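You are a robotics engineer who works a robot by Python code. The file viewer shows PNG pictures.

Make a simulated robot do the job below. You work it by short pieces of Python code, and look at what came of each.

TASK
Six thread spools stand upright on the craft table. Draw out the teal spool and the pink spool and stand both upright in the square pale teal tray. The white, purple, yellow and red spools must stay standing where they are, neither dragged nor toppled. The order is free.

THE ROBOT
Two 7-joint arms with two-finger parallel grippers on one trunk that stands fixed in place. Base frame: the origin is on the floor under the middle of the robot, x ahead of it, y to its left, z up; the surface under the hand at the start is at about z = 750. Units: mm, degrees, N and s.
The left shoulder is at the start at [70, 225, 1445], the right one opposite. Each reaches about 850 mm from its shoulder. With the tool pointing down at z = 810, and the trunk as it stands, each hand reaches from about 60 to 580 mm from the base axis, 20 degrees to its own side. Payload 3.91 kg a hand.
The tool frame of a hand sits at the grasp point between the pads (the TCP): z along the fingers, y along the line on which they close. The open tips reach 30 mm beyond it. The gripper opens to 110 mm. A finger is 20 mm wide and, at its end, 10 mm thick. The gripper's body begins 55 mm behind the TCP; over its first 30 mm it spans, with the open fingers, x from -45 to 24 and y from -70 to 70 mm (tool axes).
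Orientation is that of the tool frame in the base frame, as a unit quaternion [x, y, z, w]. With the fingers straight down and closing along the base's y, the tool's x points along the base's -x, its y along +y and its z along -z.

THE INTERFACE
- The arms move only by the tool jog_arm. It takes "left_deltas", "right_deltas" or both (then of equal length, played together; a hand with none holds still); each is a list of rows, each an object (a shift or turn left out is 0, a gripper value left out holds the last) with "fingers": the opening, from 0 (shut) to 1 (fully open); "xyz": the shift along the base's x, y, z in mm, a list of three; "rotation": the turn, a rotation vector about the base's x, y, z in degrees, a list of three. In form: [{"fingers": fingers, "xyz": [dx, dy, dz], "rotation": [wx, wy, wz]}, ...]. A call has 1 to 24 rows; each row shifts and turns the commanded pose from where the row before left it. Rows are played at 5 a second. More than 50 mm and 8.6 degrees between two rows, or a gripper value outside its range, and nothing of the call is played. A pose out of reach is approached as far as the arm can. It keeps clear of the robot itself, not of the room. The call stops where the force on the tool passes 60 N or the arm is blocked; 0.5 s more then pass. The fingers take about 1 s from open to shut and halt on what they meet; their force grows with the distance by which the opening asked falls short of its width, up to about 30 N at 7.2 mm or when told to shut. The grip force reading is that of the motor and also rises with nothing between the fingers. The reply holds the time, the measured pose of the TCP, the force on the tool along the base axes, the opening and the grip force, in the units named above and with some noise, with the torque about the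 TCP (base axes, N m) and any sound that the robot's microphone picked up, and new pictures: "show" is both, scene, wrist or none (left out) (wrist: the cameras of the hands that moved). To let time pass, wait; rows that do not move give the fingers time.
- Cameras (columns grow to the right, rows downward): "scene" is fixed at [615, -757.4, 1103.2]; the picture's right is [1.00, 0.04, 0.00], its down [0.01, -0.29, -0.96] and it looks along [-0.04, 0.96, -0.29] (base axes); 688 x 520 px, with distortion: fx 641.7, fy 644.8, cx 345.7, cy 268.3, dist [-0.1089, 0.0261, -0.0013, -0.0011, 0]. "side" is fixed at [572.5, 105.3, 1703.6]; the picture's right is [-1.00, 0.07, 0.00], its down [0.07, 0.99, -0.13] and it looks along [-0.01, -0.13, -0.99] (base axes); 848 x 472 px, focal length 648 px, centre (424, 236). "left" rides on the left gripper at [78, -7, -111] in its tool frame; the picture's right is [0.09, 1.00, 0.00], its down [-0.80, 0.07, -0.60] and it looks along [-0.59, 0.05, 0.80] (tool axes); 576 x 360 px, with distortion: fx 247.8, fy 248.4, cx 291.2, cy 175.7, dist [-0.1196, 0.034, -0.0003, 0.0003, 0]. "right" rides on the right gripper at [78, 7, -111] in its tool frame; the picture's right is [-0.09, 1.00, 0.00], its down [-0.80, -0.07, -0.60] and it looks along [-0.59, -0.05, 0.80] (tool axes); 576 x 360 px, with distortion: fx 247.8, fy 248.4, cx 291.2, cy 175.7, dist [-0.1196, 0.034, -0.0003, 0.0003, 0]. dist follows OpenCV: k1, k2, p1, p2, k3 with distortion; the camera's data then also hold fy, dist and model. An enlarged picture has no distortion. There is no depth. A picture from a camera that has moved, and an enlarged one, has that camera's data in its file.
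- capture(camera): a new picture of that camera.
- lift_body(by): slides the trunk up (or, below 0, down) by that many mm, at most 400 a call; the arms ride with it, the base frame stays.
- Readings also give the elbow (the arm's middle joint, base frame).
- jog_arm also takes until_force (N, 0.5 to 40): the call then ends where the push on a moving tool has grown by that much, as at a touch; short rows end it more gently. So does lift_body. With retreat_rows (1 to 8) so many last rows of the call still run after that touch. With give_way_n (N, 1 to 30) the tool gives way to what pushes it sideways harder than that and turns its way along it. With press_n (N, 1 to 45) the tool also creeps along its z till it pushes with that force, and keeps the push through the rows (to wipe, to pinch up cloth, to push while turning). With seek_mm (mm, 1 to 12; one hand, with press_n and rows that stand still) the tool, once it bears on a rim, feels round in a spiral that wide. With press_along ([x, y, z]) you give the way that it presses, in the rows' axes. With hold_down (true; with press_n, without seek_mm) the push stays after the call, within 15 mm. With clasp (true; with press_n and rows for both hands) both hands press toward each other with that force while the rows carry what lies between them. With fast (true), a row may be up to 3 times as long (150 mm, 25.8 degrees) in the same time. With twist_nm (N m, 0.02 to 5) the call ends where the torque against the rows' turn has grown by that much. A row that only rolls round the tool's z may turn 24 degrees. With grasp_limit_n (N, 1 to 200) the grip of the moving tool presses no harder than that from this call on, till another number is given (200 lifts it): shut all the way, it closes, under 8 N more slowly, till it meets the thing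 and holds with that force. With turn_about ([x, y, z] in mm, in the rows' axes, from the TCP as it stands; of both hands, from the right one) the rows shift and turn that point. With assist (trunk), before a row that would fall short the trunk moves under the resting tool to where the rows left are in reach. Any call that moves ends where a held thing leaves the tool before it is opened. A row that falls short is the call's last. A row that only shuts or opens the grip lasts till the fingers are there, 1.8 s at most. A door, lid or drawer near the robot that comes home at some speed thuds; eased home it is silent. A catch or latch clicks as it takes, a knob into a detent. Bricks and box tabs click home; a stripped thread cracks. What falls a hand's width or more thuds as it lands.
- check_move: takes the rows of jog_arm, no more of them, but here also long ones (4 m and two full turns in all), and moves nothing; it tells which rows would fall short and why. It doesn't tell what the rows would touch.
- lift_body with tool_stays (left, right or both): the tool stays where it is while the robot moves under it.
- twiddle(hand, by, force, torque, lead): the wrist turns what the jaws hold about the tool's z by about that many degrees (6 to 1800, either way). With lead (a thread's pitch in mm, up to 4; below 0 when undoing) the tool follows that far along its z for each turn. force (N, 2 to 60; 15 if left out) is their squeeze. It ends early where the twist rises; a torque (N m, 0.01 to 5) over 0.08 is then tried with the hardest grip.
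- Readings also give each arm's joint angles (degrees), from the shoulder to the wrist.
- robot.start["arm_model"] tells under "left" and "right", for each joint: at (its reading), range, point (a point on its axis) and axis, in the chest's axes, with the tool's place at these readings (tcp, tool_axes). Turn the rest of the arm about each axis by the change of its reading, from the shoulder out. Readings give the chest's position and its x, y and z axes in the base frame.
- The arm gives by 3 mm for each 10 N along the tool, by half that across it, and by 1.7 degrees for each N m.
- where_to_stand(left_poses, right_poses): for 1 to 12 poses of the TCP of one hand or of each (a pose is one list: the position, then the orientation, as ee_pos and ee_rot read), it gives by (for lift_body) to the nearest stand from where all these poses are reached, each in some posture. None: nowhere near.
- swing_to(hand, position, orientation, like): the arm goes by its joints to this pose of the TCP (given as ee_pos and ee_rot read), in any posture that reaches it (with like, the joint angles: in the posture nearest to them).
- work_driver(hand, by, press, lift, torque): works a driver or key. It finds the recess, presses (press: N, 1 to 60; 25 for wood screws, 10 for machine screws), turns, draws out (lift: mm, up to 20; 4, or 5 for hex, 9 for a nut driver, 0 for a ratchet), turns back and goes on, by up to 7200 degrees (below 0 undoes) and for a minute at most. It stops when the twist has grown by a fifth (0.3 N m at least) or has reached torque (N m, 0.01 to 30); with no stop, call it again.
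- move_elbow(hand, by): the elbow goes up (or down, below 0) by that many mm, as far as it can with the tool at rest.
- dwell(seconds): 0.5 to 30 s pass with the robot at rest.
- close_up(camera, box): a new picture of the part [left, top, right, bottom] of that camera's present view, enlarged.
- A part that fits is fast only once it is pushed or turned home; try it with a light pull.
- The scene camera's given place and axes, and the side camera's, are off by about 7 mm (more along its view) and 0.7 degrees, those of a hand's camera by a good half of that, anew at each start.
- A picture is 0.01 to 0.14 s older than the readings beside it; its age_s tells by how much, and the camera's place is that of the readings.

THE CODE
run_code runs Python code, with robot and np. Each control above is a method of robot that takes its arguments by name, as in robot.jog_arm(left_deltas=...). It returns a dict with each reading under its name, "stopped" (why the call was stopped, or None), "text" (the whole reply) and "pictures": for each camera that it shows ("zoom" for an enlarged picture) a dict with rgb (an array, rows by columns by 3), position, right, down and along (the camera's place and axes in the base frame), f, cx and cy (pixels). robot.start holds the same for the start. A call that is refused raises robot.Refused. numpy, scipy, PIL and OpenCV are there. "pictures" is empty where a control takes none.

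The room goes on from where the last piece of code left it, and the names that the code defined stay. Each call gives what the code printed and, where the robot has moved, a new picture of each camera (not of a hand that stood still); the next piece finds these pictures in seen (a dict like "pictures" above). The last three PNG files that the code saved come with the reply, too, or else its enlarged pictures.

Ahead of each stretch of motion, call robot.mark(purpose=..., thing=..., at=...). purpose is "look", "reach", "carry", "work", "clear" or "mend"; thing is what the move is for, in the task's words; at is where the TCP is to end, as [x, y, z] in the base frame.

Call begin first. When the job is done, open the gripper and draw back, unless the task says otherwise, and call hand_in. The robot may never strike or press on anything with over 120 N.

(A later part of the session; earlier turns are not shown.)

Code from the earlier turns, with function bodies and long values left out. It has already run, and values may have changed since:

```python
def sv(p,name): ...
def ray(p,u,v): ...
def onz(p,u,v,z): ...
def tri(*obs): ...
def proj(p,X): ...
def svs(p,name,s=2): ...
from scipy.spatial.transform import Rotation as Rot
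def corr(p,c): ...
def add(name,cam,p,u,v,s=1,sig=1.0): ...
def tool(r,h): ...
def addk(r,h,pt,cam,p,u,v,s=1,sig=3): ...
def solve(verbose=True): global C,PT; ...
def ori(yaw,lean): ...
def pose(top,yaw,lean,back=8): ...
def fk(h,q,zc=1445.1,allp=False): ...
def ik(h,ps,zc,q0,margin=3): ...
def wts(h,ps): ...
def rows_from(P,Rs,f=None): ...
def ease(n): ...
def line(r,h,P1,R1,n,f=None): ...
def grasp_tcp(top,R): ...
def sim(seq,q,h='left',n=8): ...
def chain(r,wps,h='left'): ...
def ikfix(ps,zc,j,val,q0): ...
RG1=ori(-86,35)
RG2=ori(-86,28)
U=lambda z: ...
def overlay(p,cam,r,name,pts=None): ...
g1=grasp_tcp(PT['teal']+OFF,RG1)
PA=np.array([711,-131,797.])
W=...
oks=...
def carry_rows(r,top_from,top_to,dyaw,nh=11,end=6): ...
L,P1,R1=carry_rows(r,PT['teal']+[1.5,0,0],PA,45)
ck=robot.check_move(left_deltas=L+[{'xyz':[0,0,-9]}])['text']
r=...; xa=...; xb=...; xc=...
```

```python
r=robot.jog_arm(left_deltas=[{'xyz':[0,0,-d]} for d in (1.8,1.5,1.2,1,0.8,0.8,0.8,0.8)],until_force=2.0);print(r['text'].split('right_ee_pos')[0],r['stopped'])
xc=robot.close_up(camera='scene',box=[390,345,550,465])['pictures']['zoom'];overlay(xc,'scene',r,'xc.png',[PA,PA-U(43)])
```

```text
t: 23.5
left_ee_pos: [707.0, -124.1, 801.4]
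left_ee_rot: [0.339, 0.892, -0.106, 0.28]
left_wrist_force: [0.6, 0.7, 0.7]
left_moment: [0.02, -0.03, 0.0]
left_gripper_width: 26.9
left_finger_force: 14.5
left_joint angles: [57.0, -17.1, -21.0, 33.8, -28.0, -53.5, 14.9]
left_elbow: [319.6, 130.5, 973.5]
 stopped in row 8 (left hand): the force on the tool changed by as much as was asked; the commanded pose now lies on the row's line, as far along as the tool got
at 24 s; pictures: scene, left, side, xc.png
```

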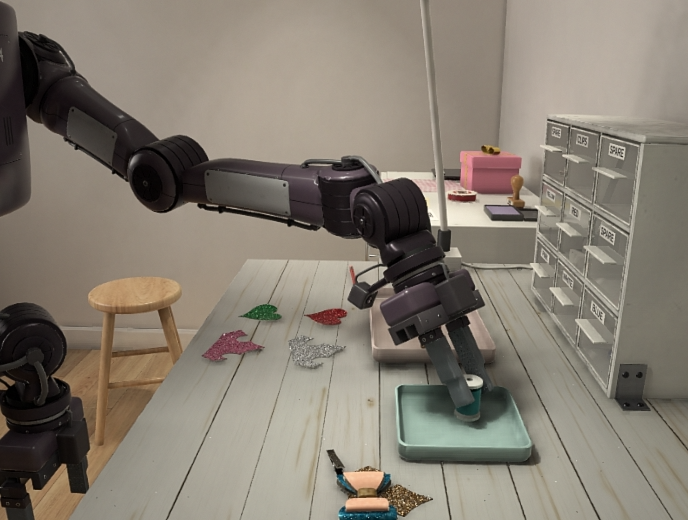

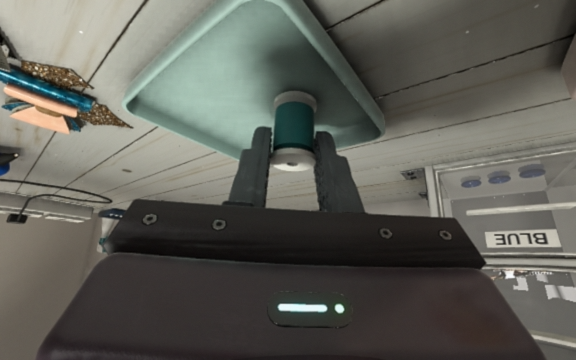

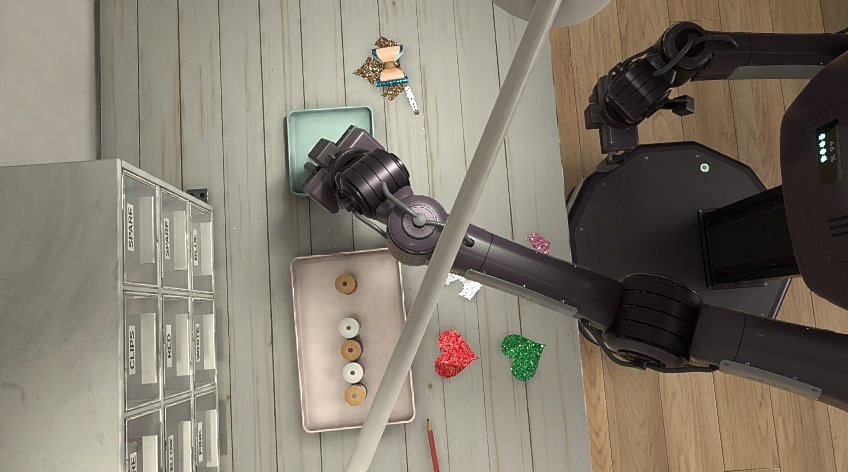

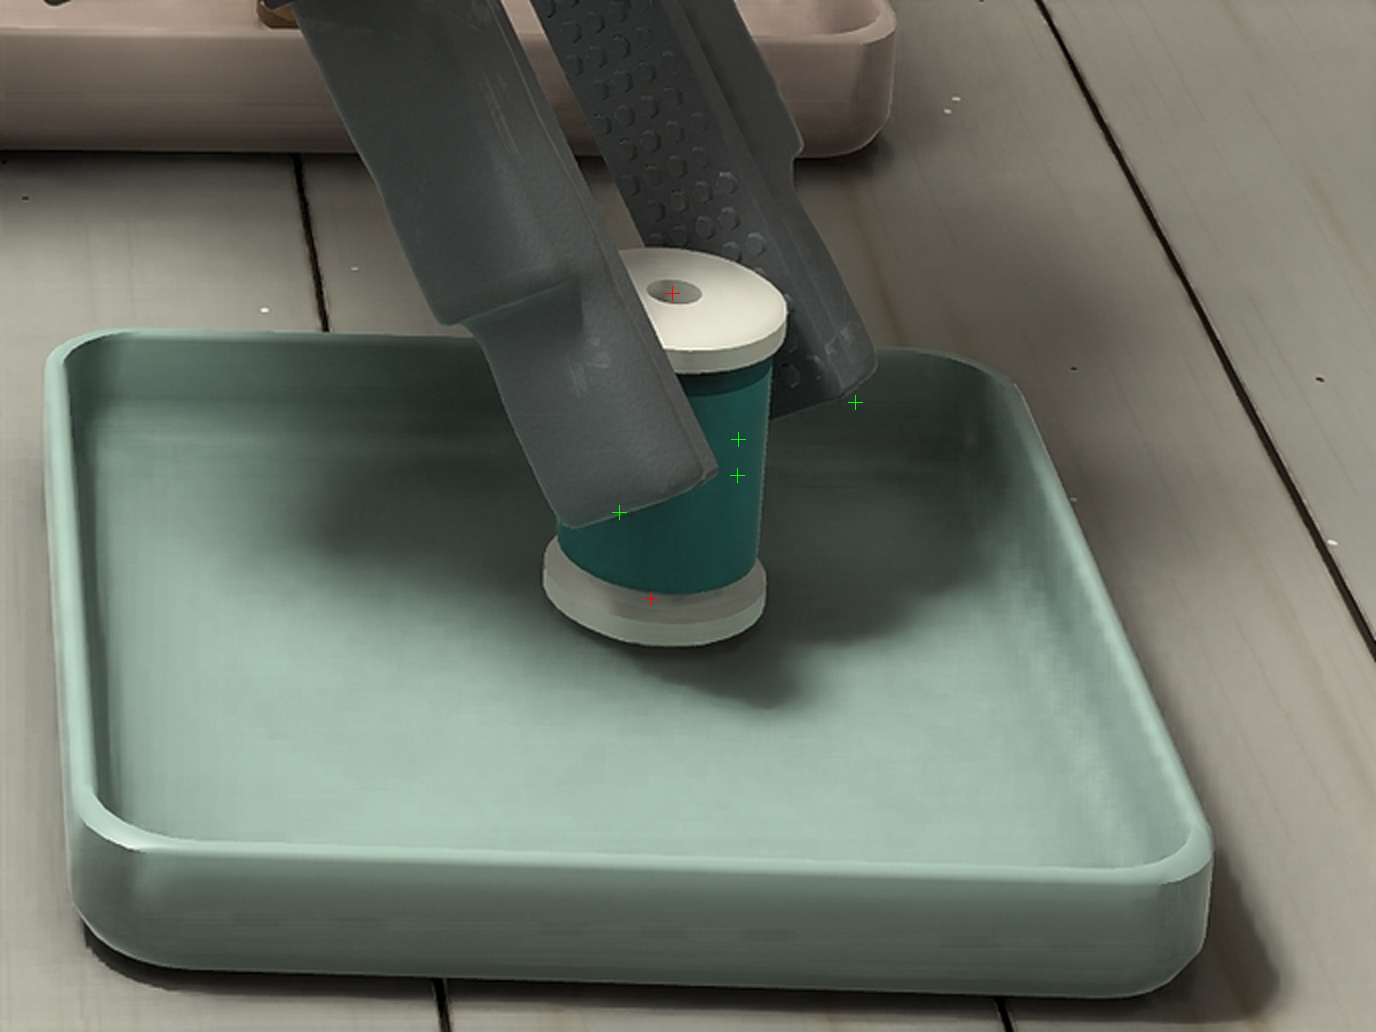

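```python
OFF=np.array([1.5,0,0]);g2=grasp_tcp(PT['pink']+OFF,RG2)
P0=np.array([705.2,-124.8,802.0]);Ra=Rot.from_quat(r['left_ee_rot'])
zt=Ra.as_matrix()[:,2];back=np.array([-zt[0]*0.5,-zt[1]*0.5,1.0])
Lc=[{'fingers':0.40}]+[{'xyz':[float(v) for v in back*d]} for d in (10,18,20)]
Pc=P0+back*48
def reach_rows(Pc,Ra,Pe,n=13):
    s=ease(n);yaw0=-41.3
    P=[Pc+(Pe-Pc)*k+U(10*np.sin(np.pi*k)) for k in s]
    Rs=[Ra]+[ori(yaw0+(-86-yaw0)*k**1.5,35-7*min(1,k*1.5)) for k in s[1:]]
    return rows_from(P,Rs)
Lr=reach_rows(Pc,Ra,g2+U(42))
ck=robot.check_move(left_deltas=Lc+Lr+[{'xyz':[0,0,-42]},{'xyz':[0,0,60]}])['text'];print(ck)
if 'every' in ck:
    robot.mark(purpose='clear',thing='teal spool',at=[float(v) for v in Pc])
    r=robot.jog_arm(left_deltas=Lc);print(r['left_ee_pos'],r['left_gripper_width'],r['stopped'])
    if r['stopped'] is None and r['left_gripper_width']>40:
        robot.mark(purpose='reach',thing='pink spool',at=[float(v) for v in g2])
        r=robot.jog_arm(left_deltas=Lr);print(r['text'].split('right_ee_pos')[0],r['stopped'],g2+U(42))
        xa=robot.close_up(camera='left',box=[200,30,400,180])['pictures']['zoom']
        xb=robot.close_up(camera='side',box=[290,330,410,405])['pictures']['zoom']
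        xc=robot.close_up(camera='scene',box=[370,255,490,345])['pictures']['zoom']
        overlay(xa,'left',r,'xa.png');overlay(xb,'side',r,'xb.png');overlay(xc,'scene',r,'xc.png')
```

```text
every row is in reach
[696.9, -114.1, 850.2] 43.7 None
t: 29.0
left_ee_pos: [683.8, 181.5, 848.4]
left_ee_rot: [0.66, 0.712, -0.166, 0.177]
left_wrist_force: [0.2, 0.3, -0.2]
left_moment: [0.02, 0.0, 0.0]
left_gripper_width: 43.7
left_finger_force: 0.1
left_joint angles: [69.2, 4.0, 35.2, 19.8, -69.7, -94.1, -31.6]
left_elbow: [355.3, 254.9, 1019.9]
 None [683.52348829 182.08132588 847.30459003]
at 29 s; pictures: scene, left, side, xa.png, xb.png, xc.png
```

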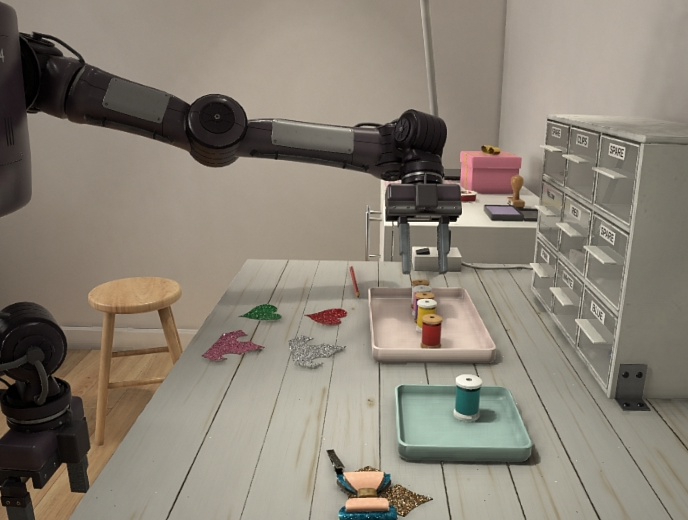

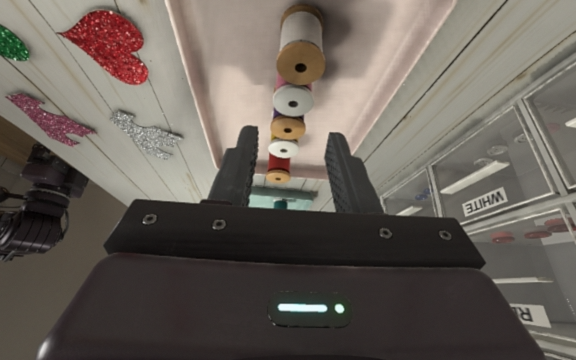

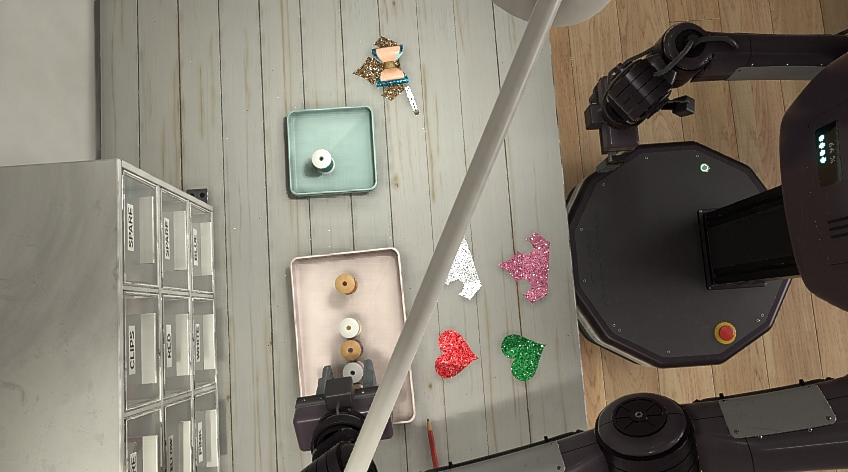

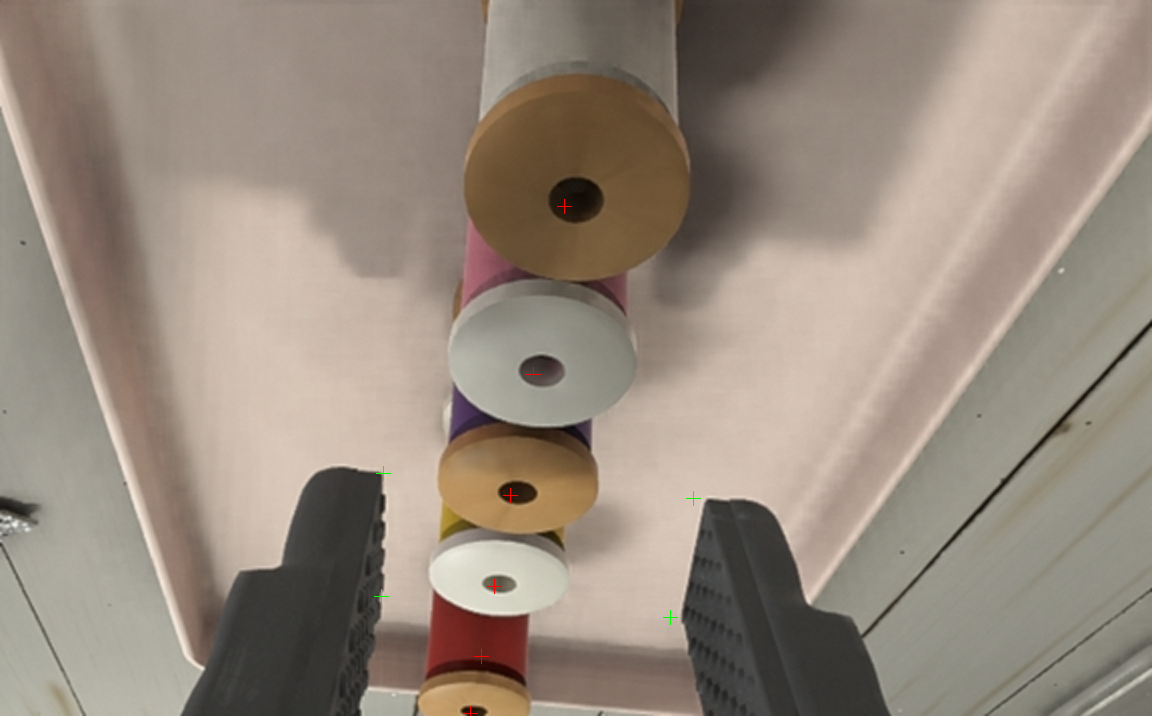

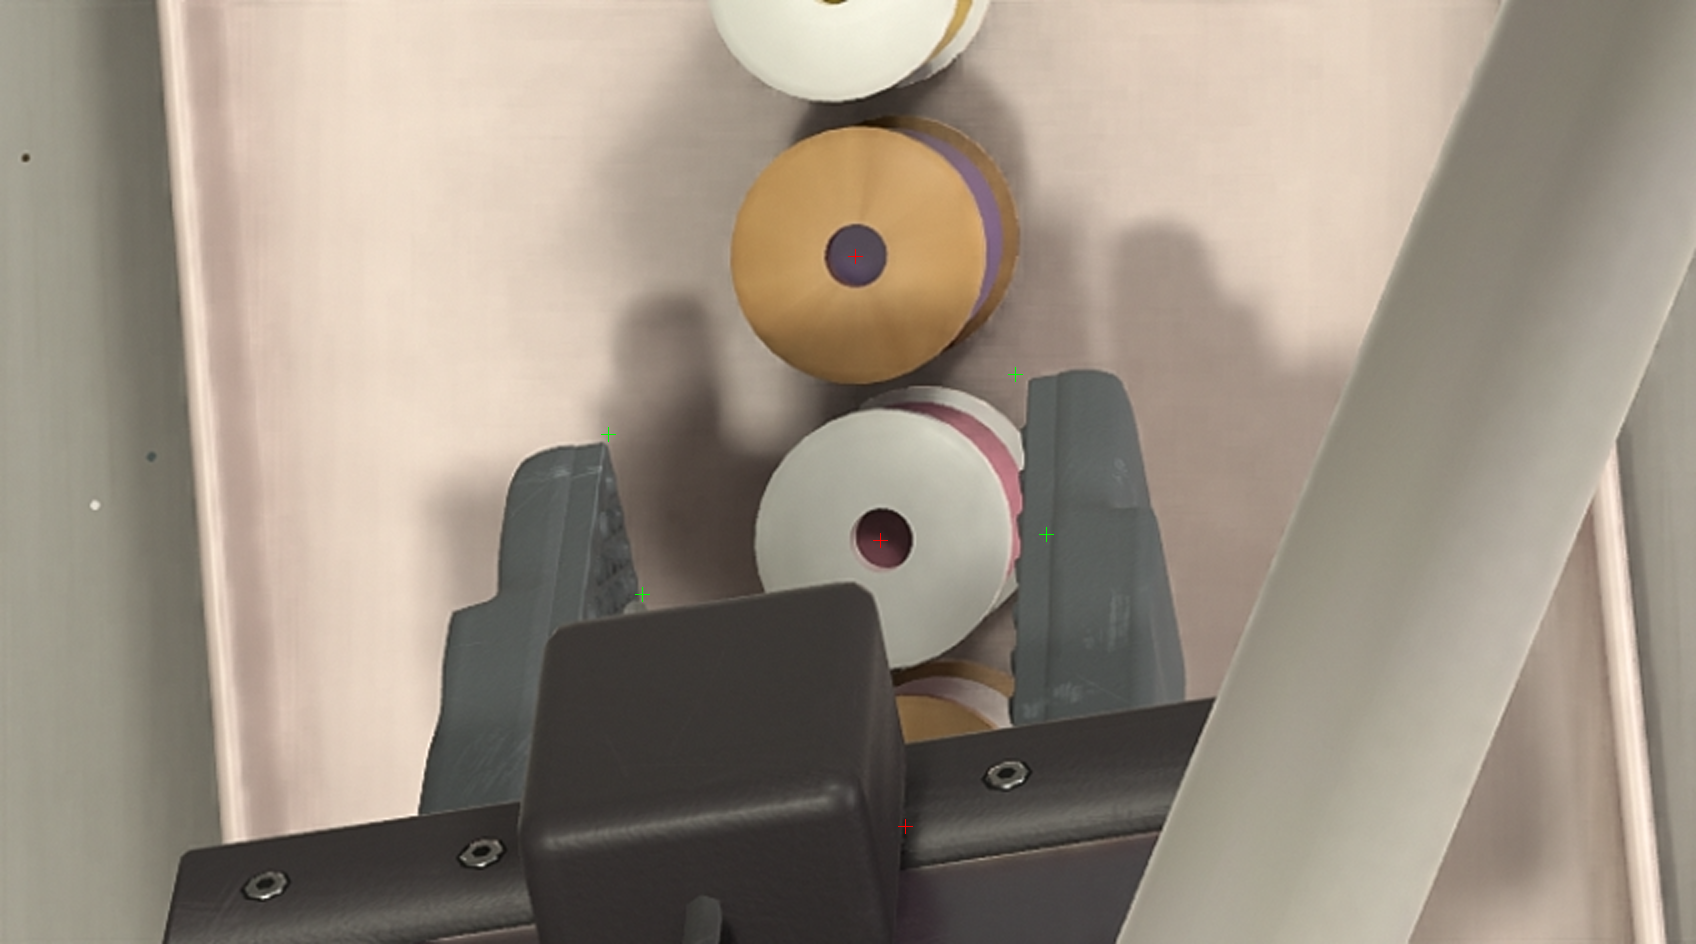

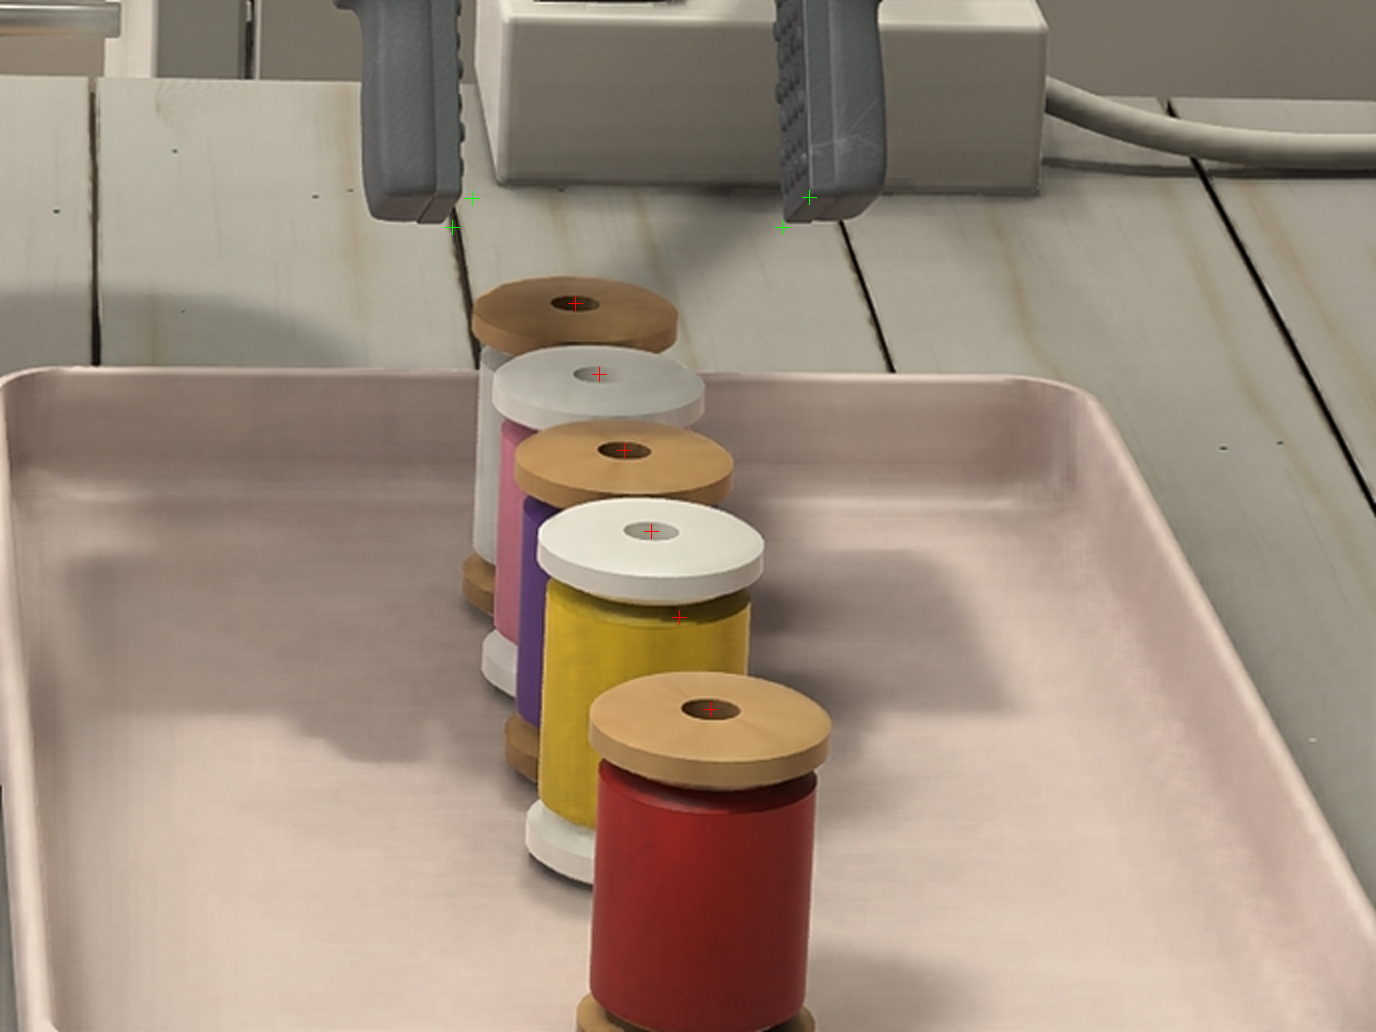

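```python
P=np.array(r['left_ee_pos'])
r=robot.jog_arm(left_deltas=line(r,'left',P+[-0.6,0,-44.5],None,4));print(r['text'].split('right_ee_pos')[0],r['stopped'])
xa=robot.close_up(camera='left',box=[200,60,400,210])['pictures']['zoom']
xb=robot.close_up(camera='side',box=[290,330,410,405])['pictures']['zoom']
xc=robot.close_up(camera='scene',box=[370,255,490,345])['pictures']['zoom']
overlay(xa,'left',r,'xa.png');overlay(xb,'side',r,'xb.png');overlay(xc,'scene',r,'xc.png')
```

```text
t: 30.3
left_ee_pos: [682.3, 183.9, 804.1]
left_ee_rot: [0.66, 0.712, -0.166, 0.177]
left_wrist_force: [-0.3, -0.6, -0.9]
left_moment: [0.02, -0.01, 0.01]
left_gripper_width: 43.7
left_finger_force: 0.1
left_joint angles: [64.8, 4.6, 29.7, 20.5, -63.2, -87.0, -38.8]
left_elbow: [348.5, 256.0, 998.4]
 None
at 30 s; pictures: scene, left, side, xa.png, xb.png, xc.png
```

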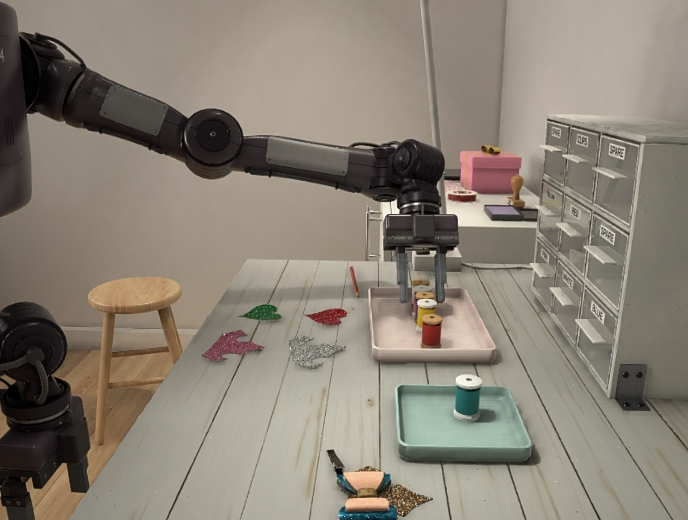

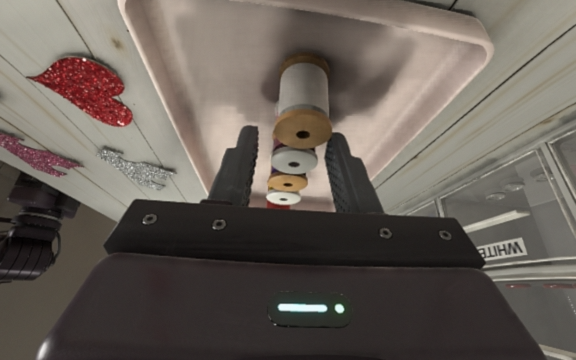

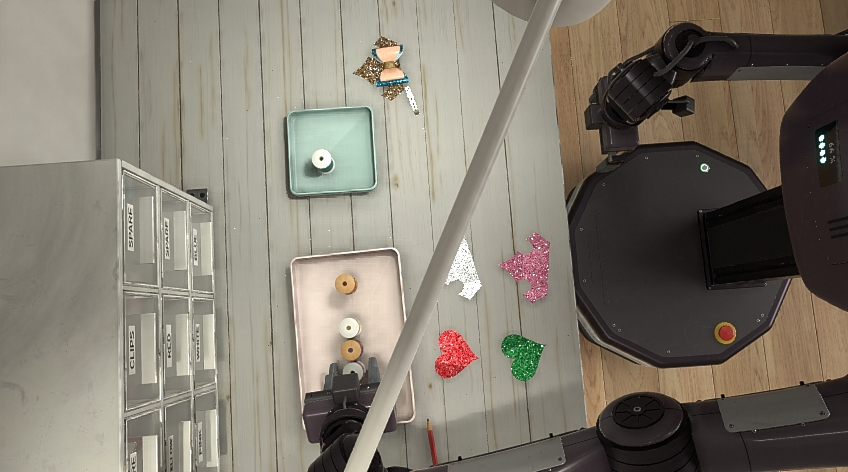

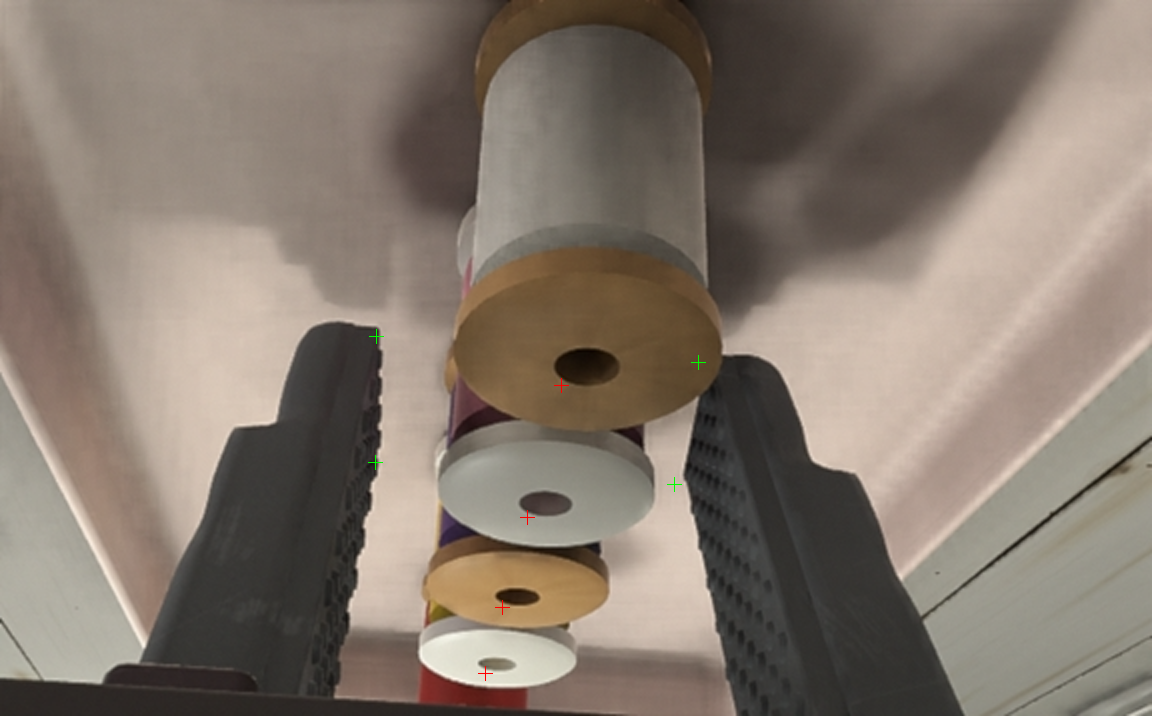

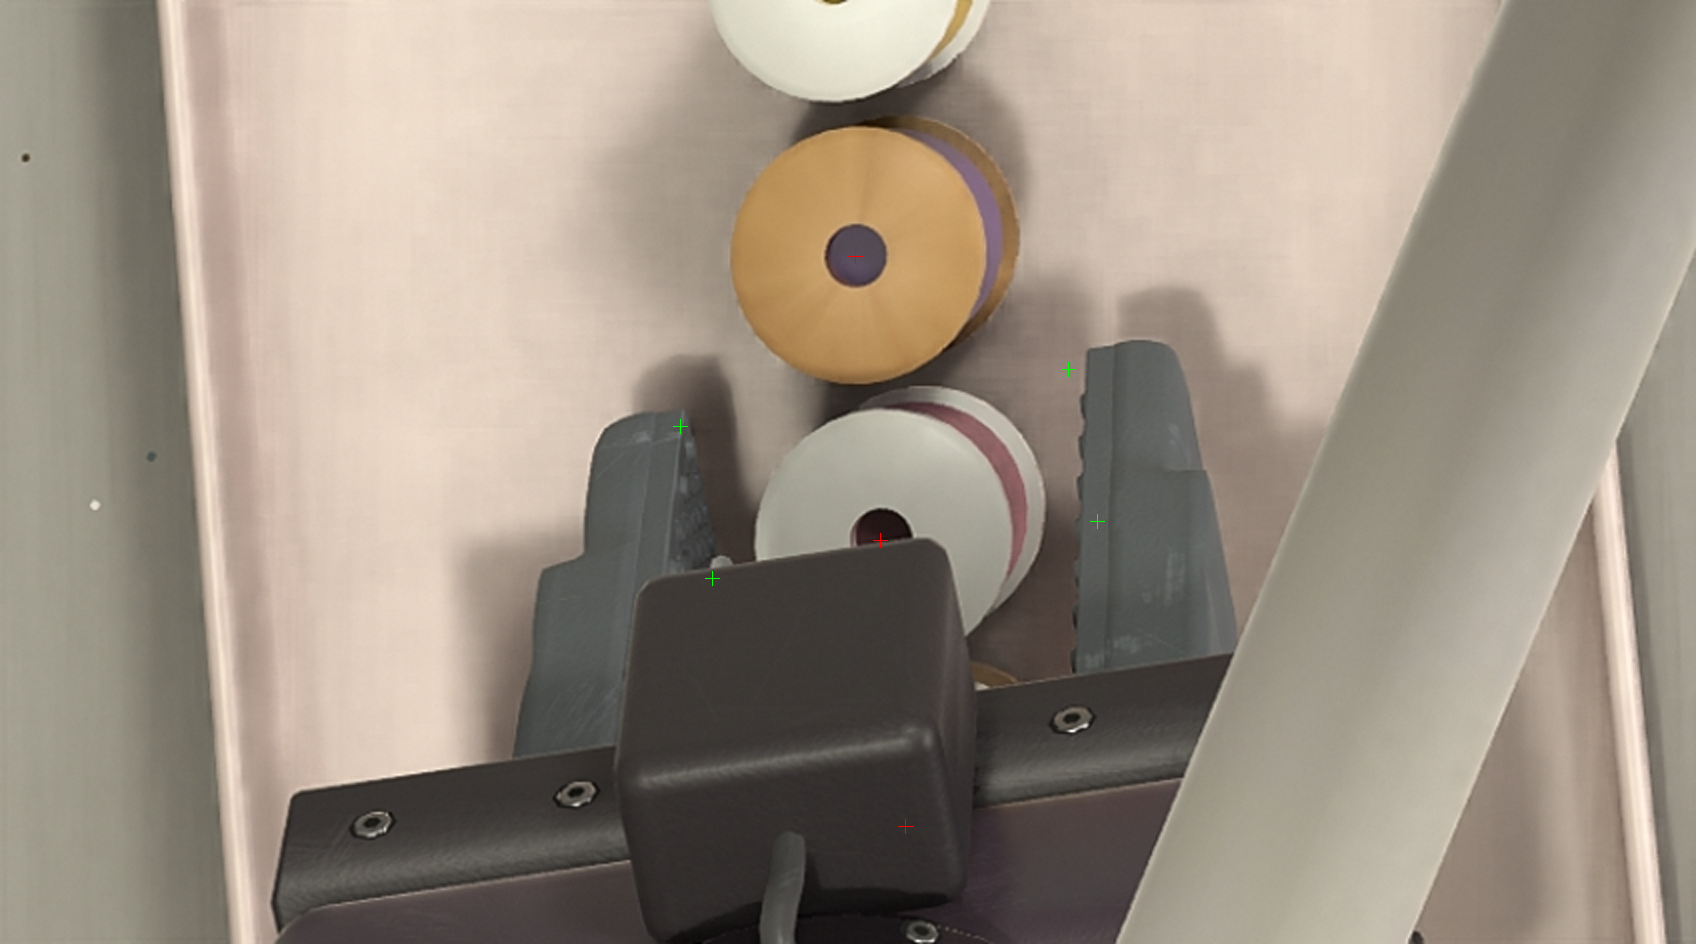

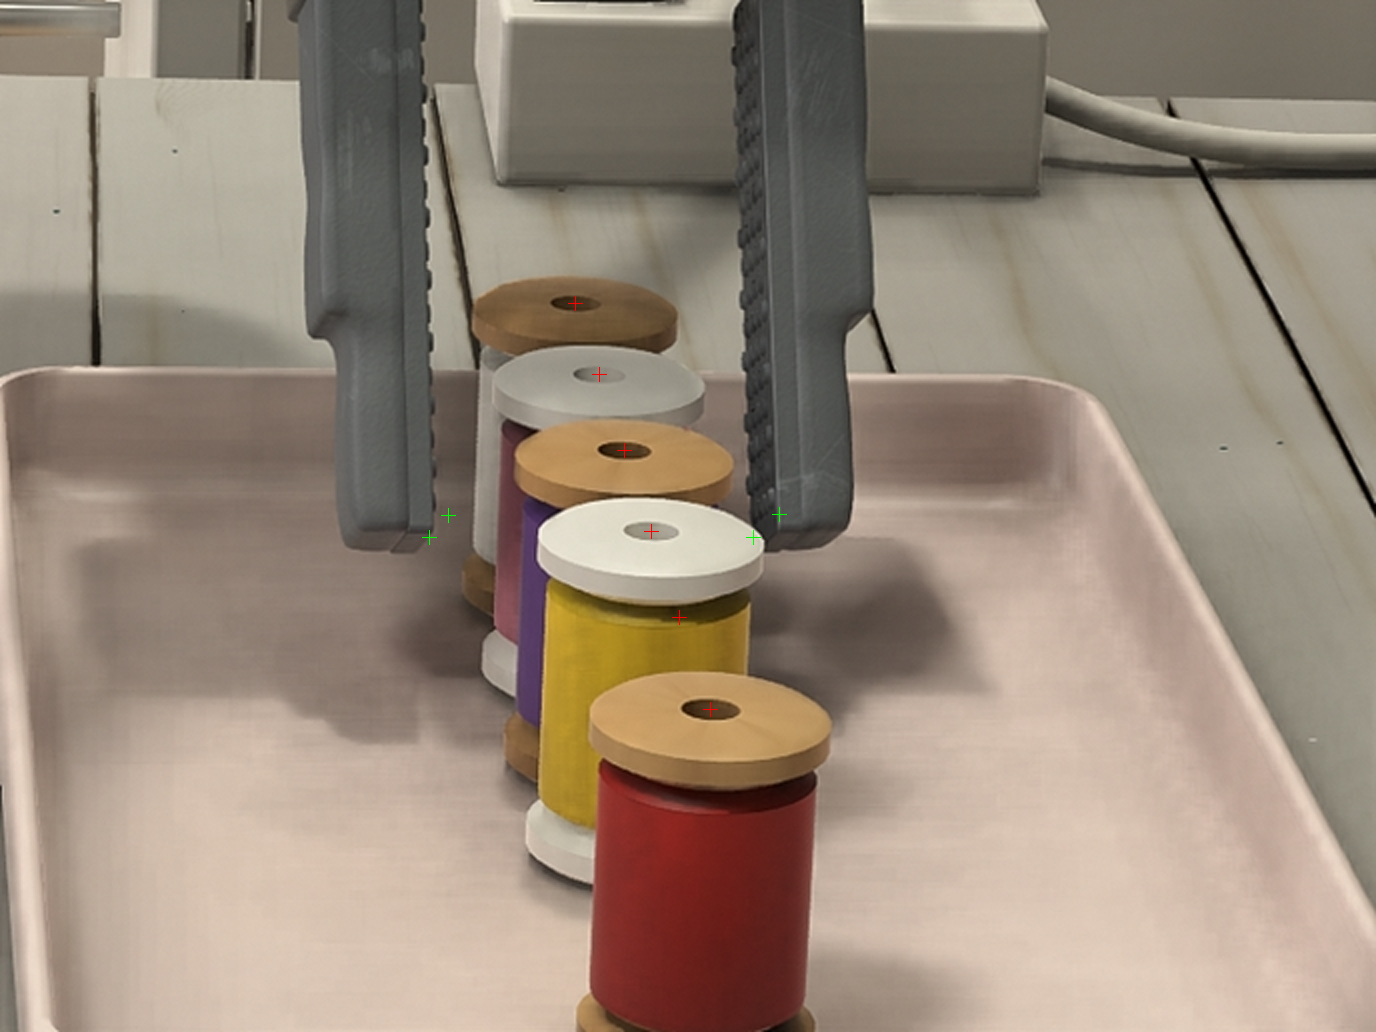

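```python
r=robot.jog_arm(left_deltas=[{'xyz':[0.8,0,0]},{'fingers':0.0}],grasp_limit_n=15);print(r['text'].split('right_ee_pos')[0])
rg2=r
xb=robot.close_up(camera='side',box=[290,330,410,405])['pictures']['zoom']
xc=robot.close_up(camera='scene',box=[370,255,490,345])['pictures']['zoom']
overlay(xb,'side',r,'xb.png');overlay(xc,'scene',r,'xc.png')
PB=np.array([668,-120,797.])
xd=robot.close_up(camera='side',box=[270,90,400,210])['pictures']['zoom']
overlay(xd,'side',r,'xd.png',[PA]+[PB+[14*np.cos(a),14*np.sin(a),-43] for a in np.linspace(0,6.28,13)])
rs=dict(r);rs['left_ee_pos']=[683.4,182.3,803.2]
L,P1,R1=carry_rows(rs,PT['pink']+[1.5,0,0],PB,43,nh=13)
print(robot.check_move(left_deltas=L+[{'xyz':[0,0,-9]}])['text'],len(L),P1)
```

```text
t: 31.7
left_ee_pos: [682.5, 181.8, 803.6]
left_ee_rot: [0.66, 0.711, -0.165, 0.177]
left_wrist_force: [-0.6, 0.3, 0.8]
left_moment: [0.03, 0.0, 0.01]
left_gripper_width: 27.0
left_finger_force: 14.1
left_joint angles: [64.9, 4.6, 29.5, 20.3, -62.8, -86.9, -39.2]
left_elbow: [346.1, 258.3, 1001.2]

every row is in reach 23 [ 662.95365428 -115.44178698  803.2       ]
at 32 s; pictures: scene, left, side, xb.png, xc.png, xd.png
```

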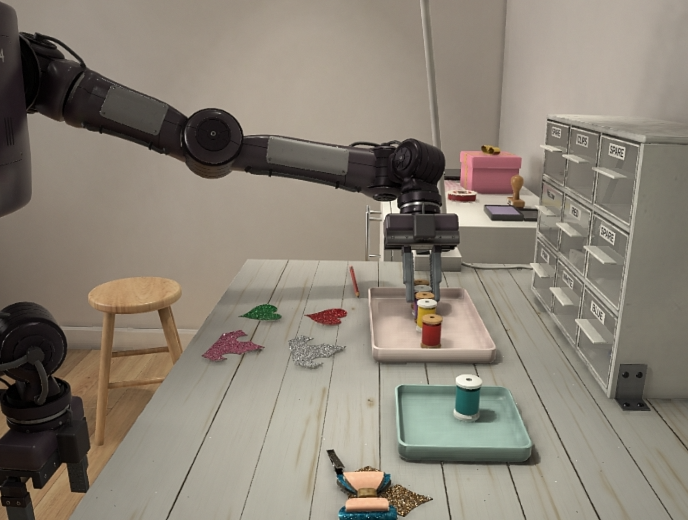

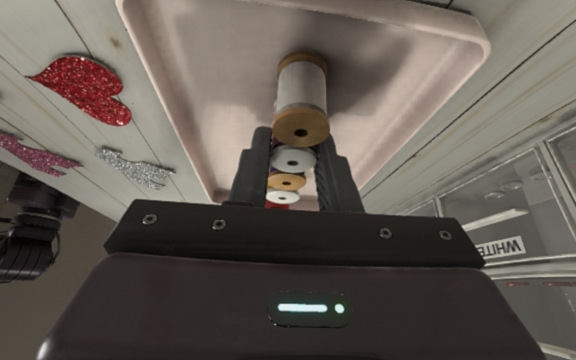

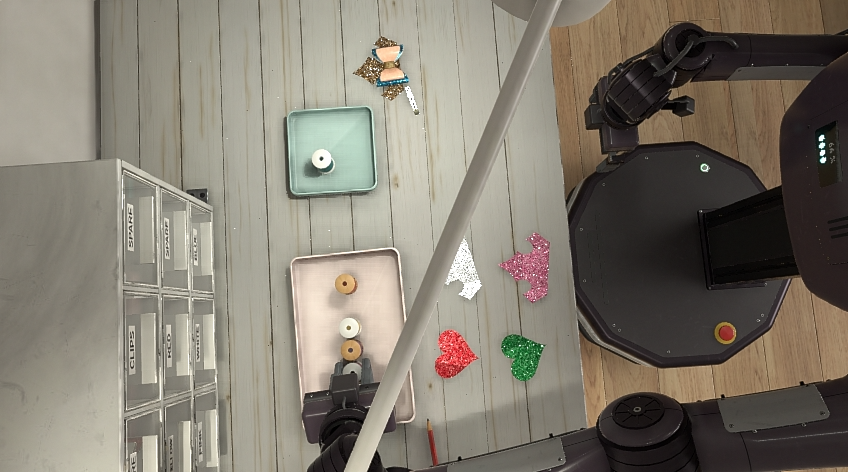

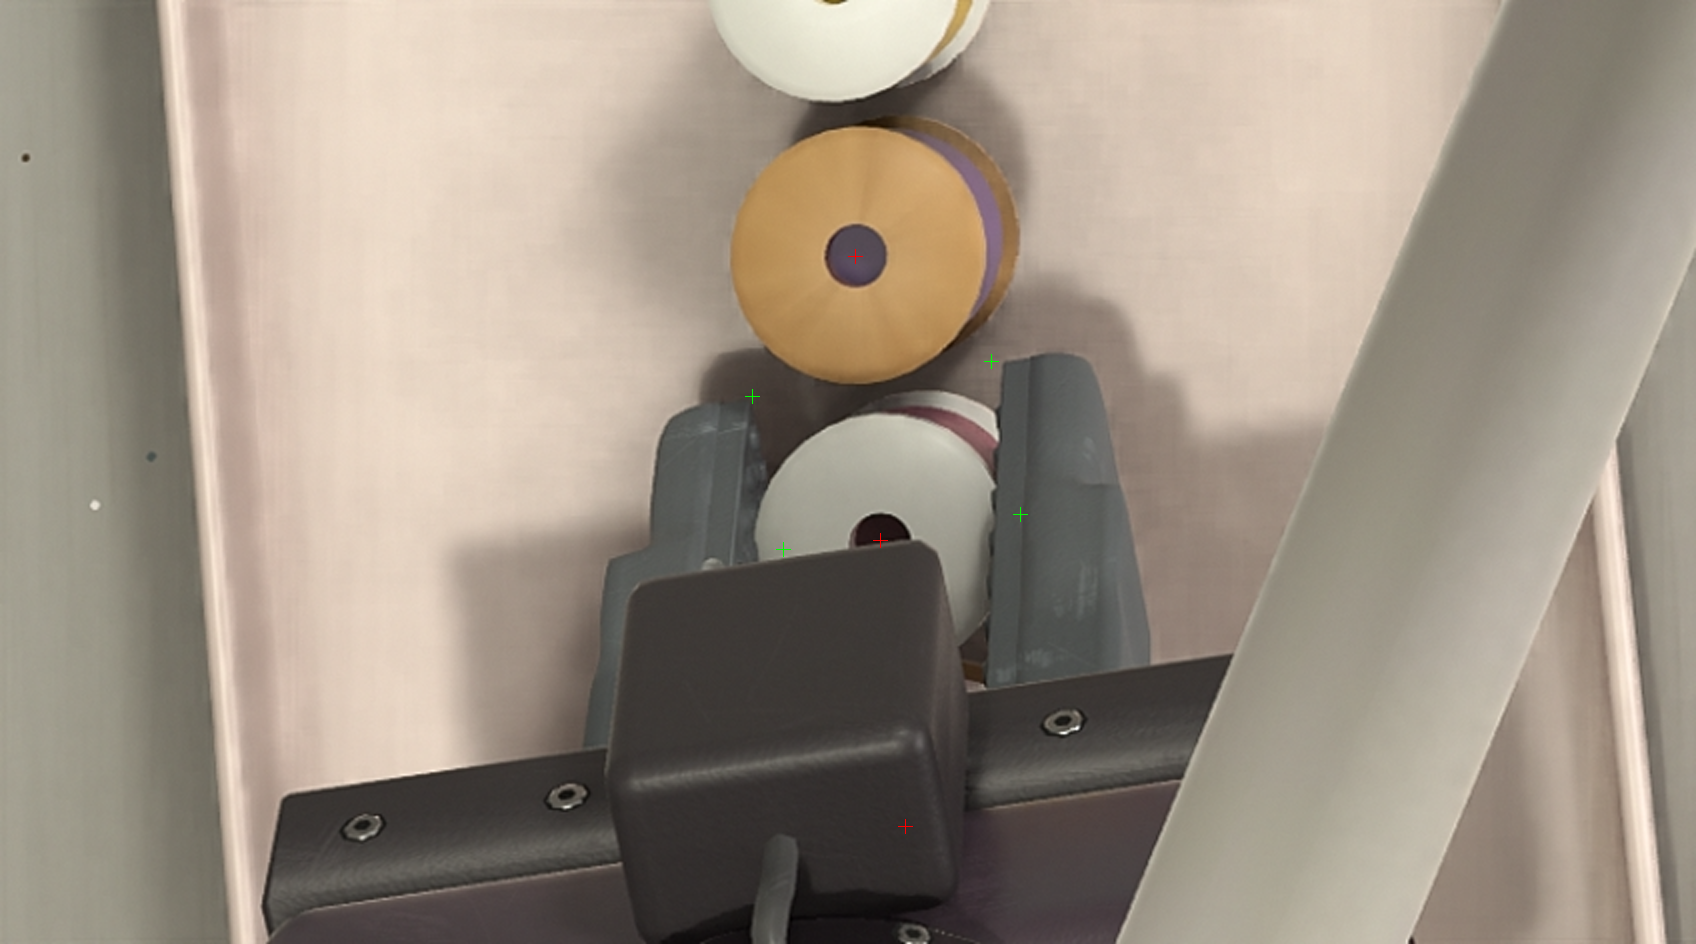

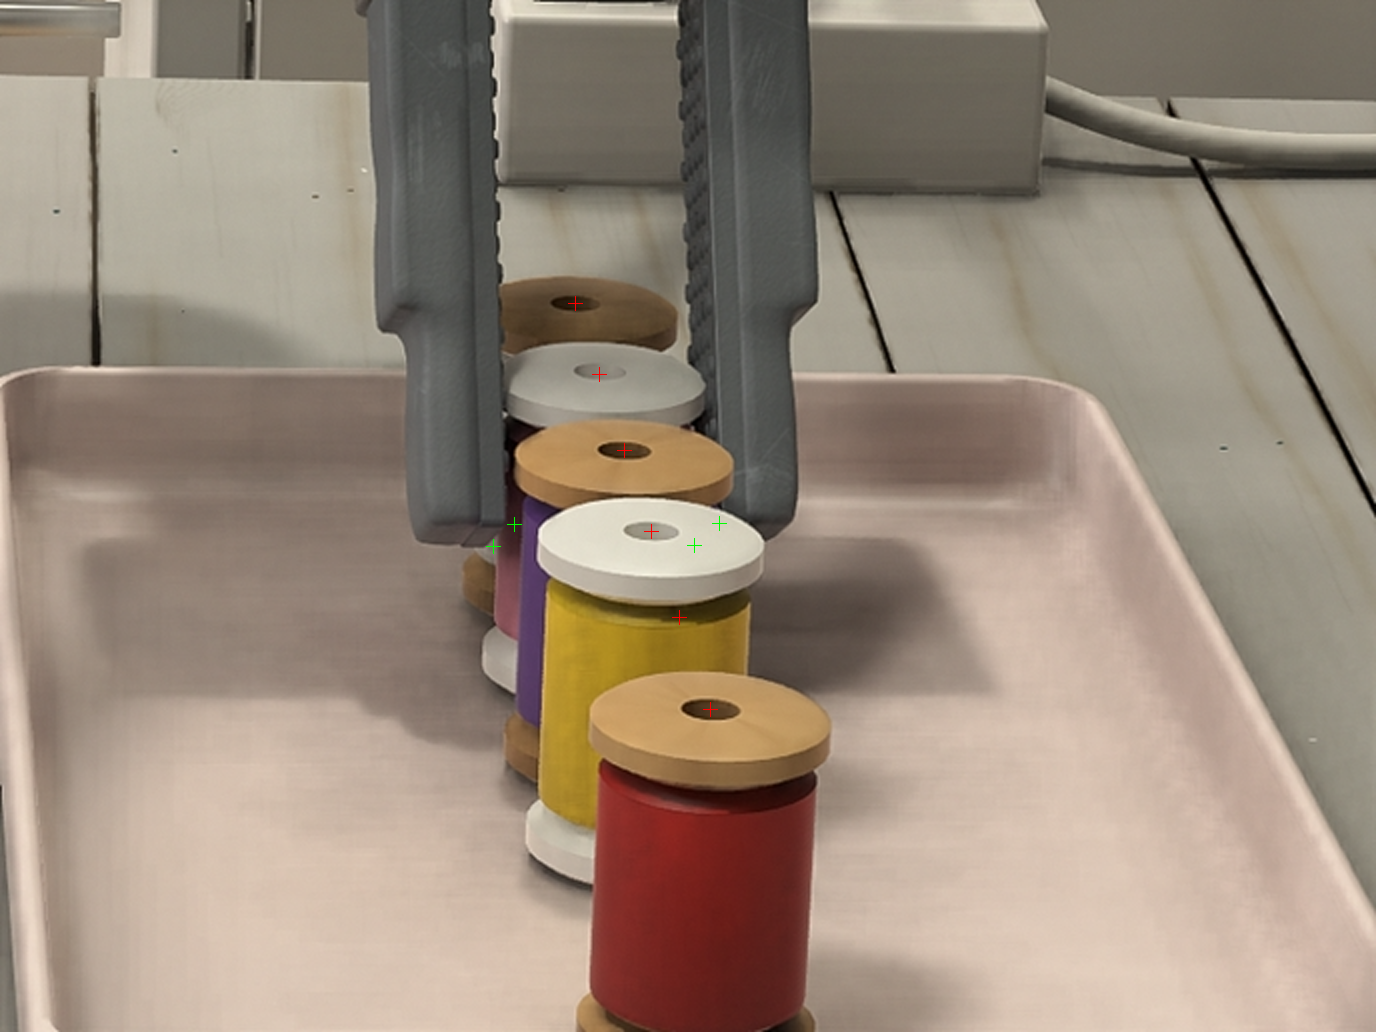

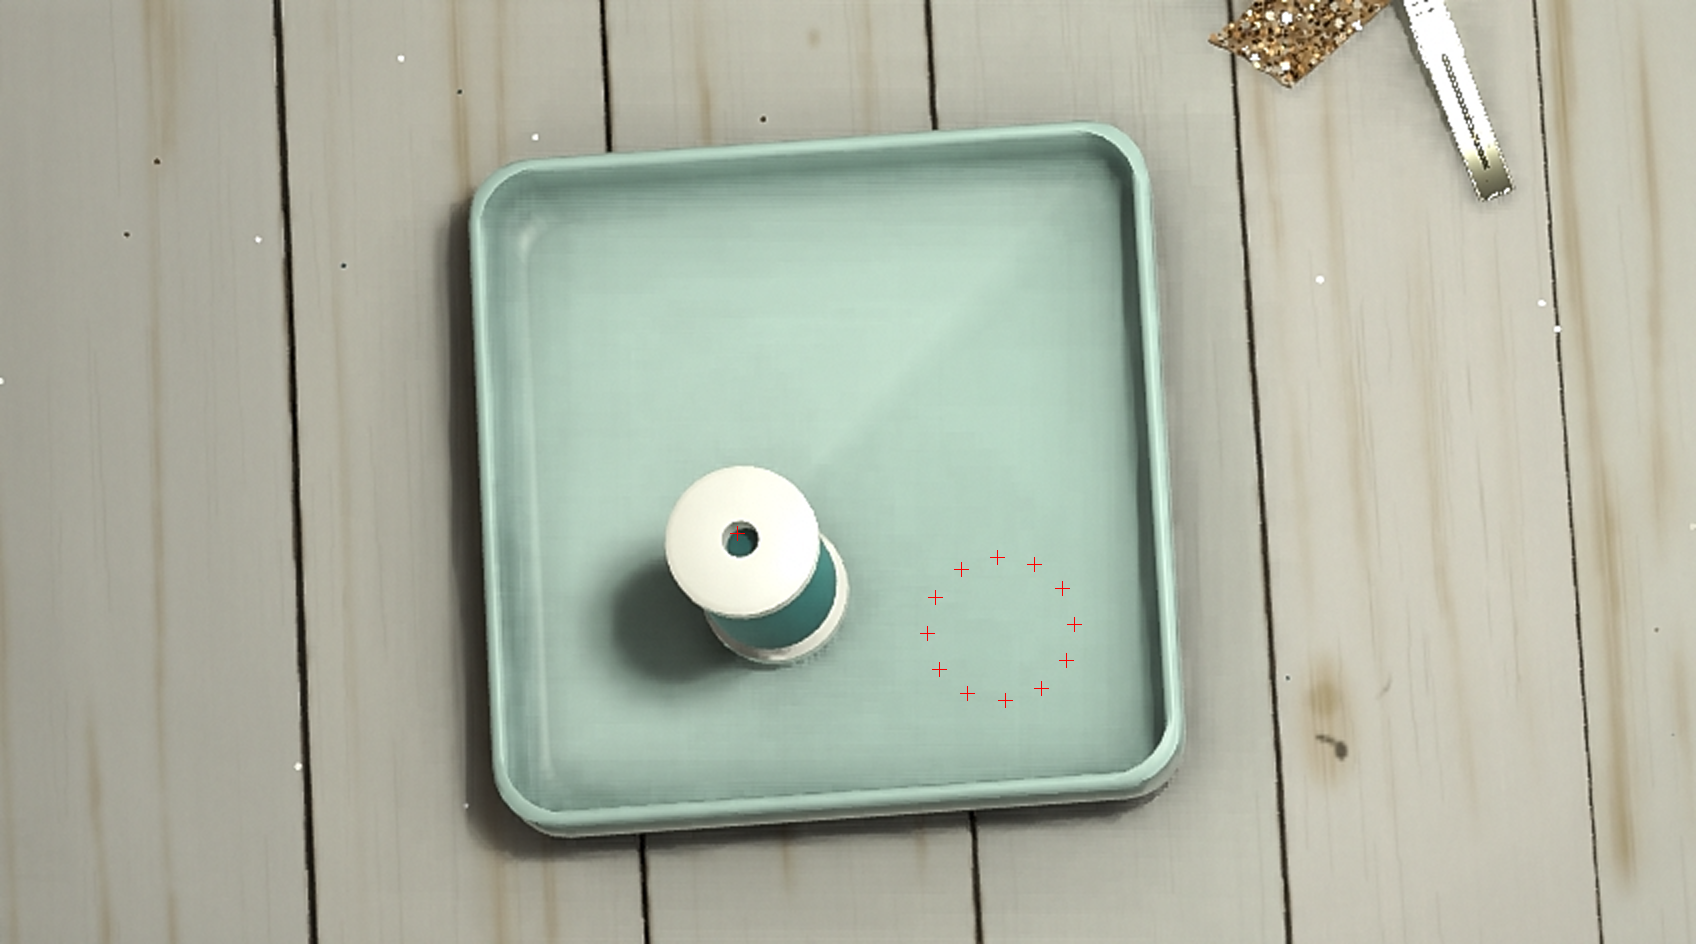

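```python
best=None
for pb,dy in (((666,-120),52),((666,-120),49),((666,-119),46),((667,-119),43)):
    PB=np.array([*pb,797.])
    L,P1,R1=carry_rows(rs,PT['pink']+[1.5,0,0],PB,dy,nh=13,end=5)
    ck=robot.check_move(left_deltas=L+[{'xyz':[0,0,-9]}])['text']
    a=np.radians(-86+dy);cl=(np.array([710.5,-129.5])-pb)@[np.cos(a),np.sin(a)]-14-17
    print(pb,dy,round(cl,1),ck[:160])
    if best is None and 'every' in ck: best=(PB,L,P1,R1)
if best:
    PB,L,P1,R1=best
    robot.mark(purpose='carry',thing='pink spool',at=[float(v) for v in P1])
    r=robot.jog_arm(left_deltas=L);print(r['text'].split('right_ee_pos')[0],r['stopped'],P1)
    print('rot err',np.degrees((Rot.from_quat(r['left_ee_rot'])*R1.inv()).as_rotvec()))
    xb=robot.close_up(camera='side',box=[310,268,390,412])['pictures']['zoom']
    xc=robot.close_up(camera='scene',box=[380,345,540,465])['pictures']['zoom']
    overlay(xb,'side',r,'xb.png');overlay(xc,'scene',r,'xc.png',[PB,PB-U(43)])
```

```text
(666, -120) 52 11.2 every row is in reach
(666, -120) 49 10.3 every row is in reach
(666, -119) 46 9.8 every row is in reach
(667, -119) 43 8.0 every row is in reach
t: 34.0
left_ee_pos: [684.3, 172.1, 867.7]
left_ee_rot: [0.644, 0.725, -0.161, 0.182]
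left_wrist_force: [0.2, 1.6, -0.1]
left_moment: [0.01, 0.0, 0.01]
left_gripper_width: 22.3
left_finger_force: 0.0
left_joint angles: [66.8, -2.8, 43.6, 31.2, -67.2, -103.8, -32.4]
left_elbow: [349.5, 226.3, 1007.3]
 stopped in row 8 (left hand): the held thing left the tool; the commanded pose is now the measured one [ 660.30272156 -116.28732854  803.2       ]
rot err [-4.81287021e-02 -1.65209055e-01 -4.94604984e+01]
at 35 s; pictures: scene, left, side, xb.png, xc.png
```

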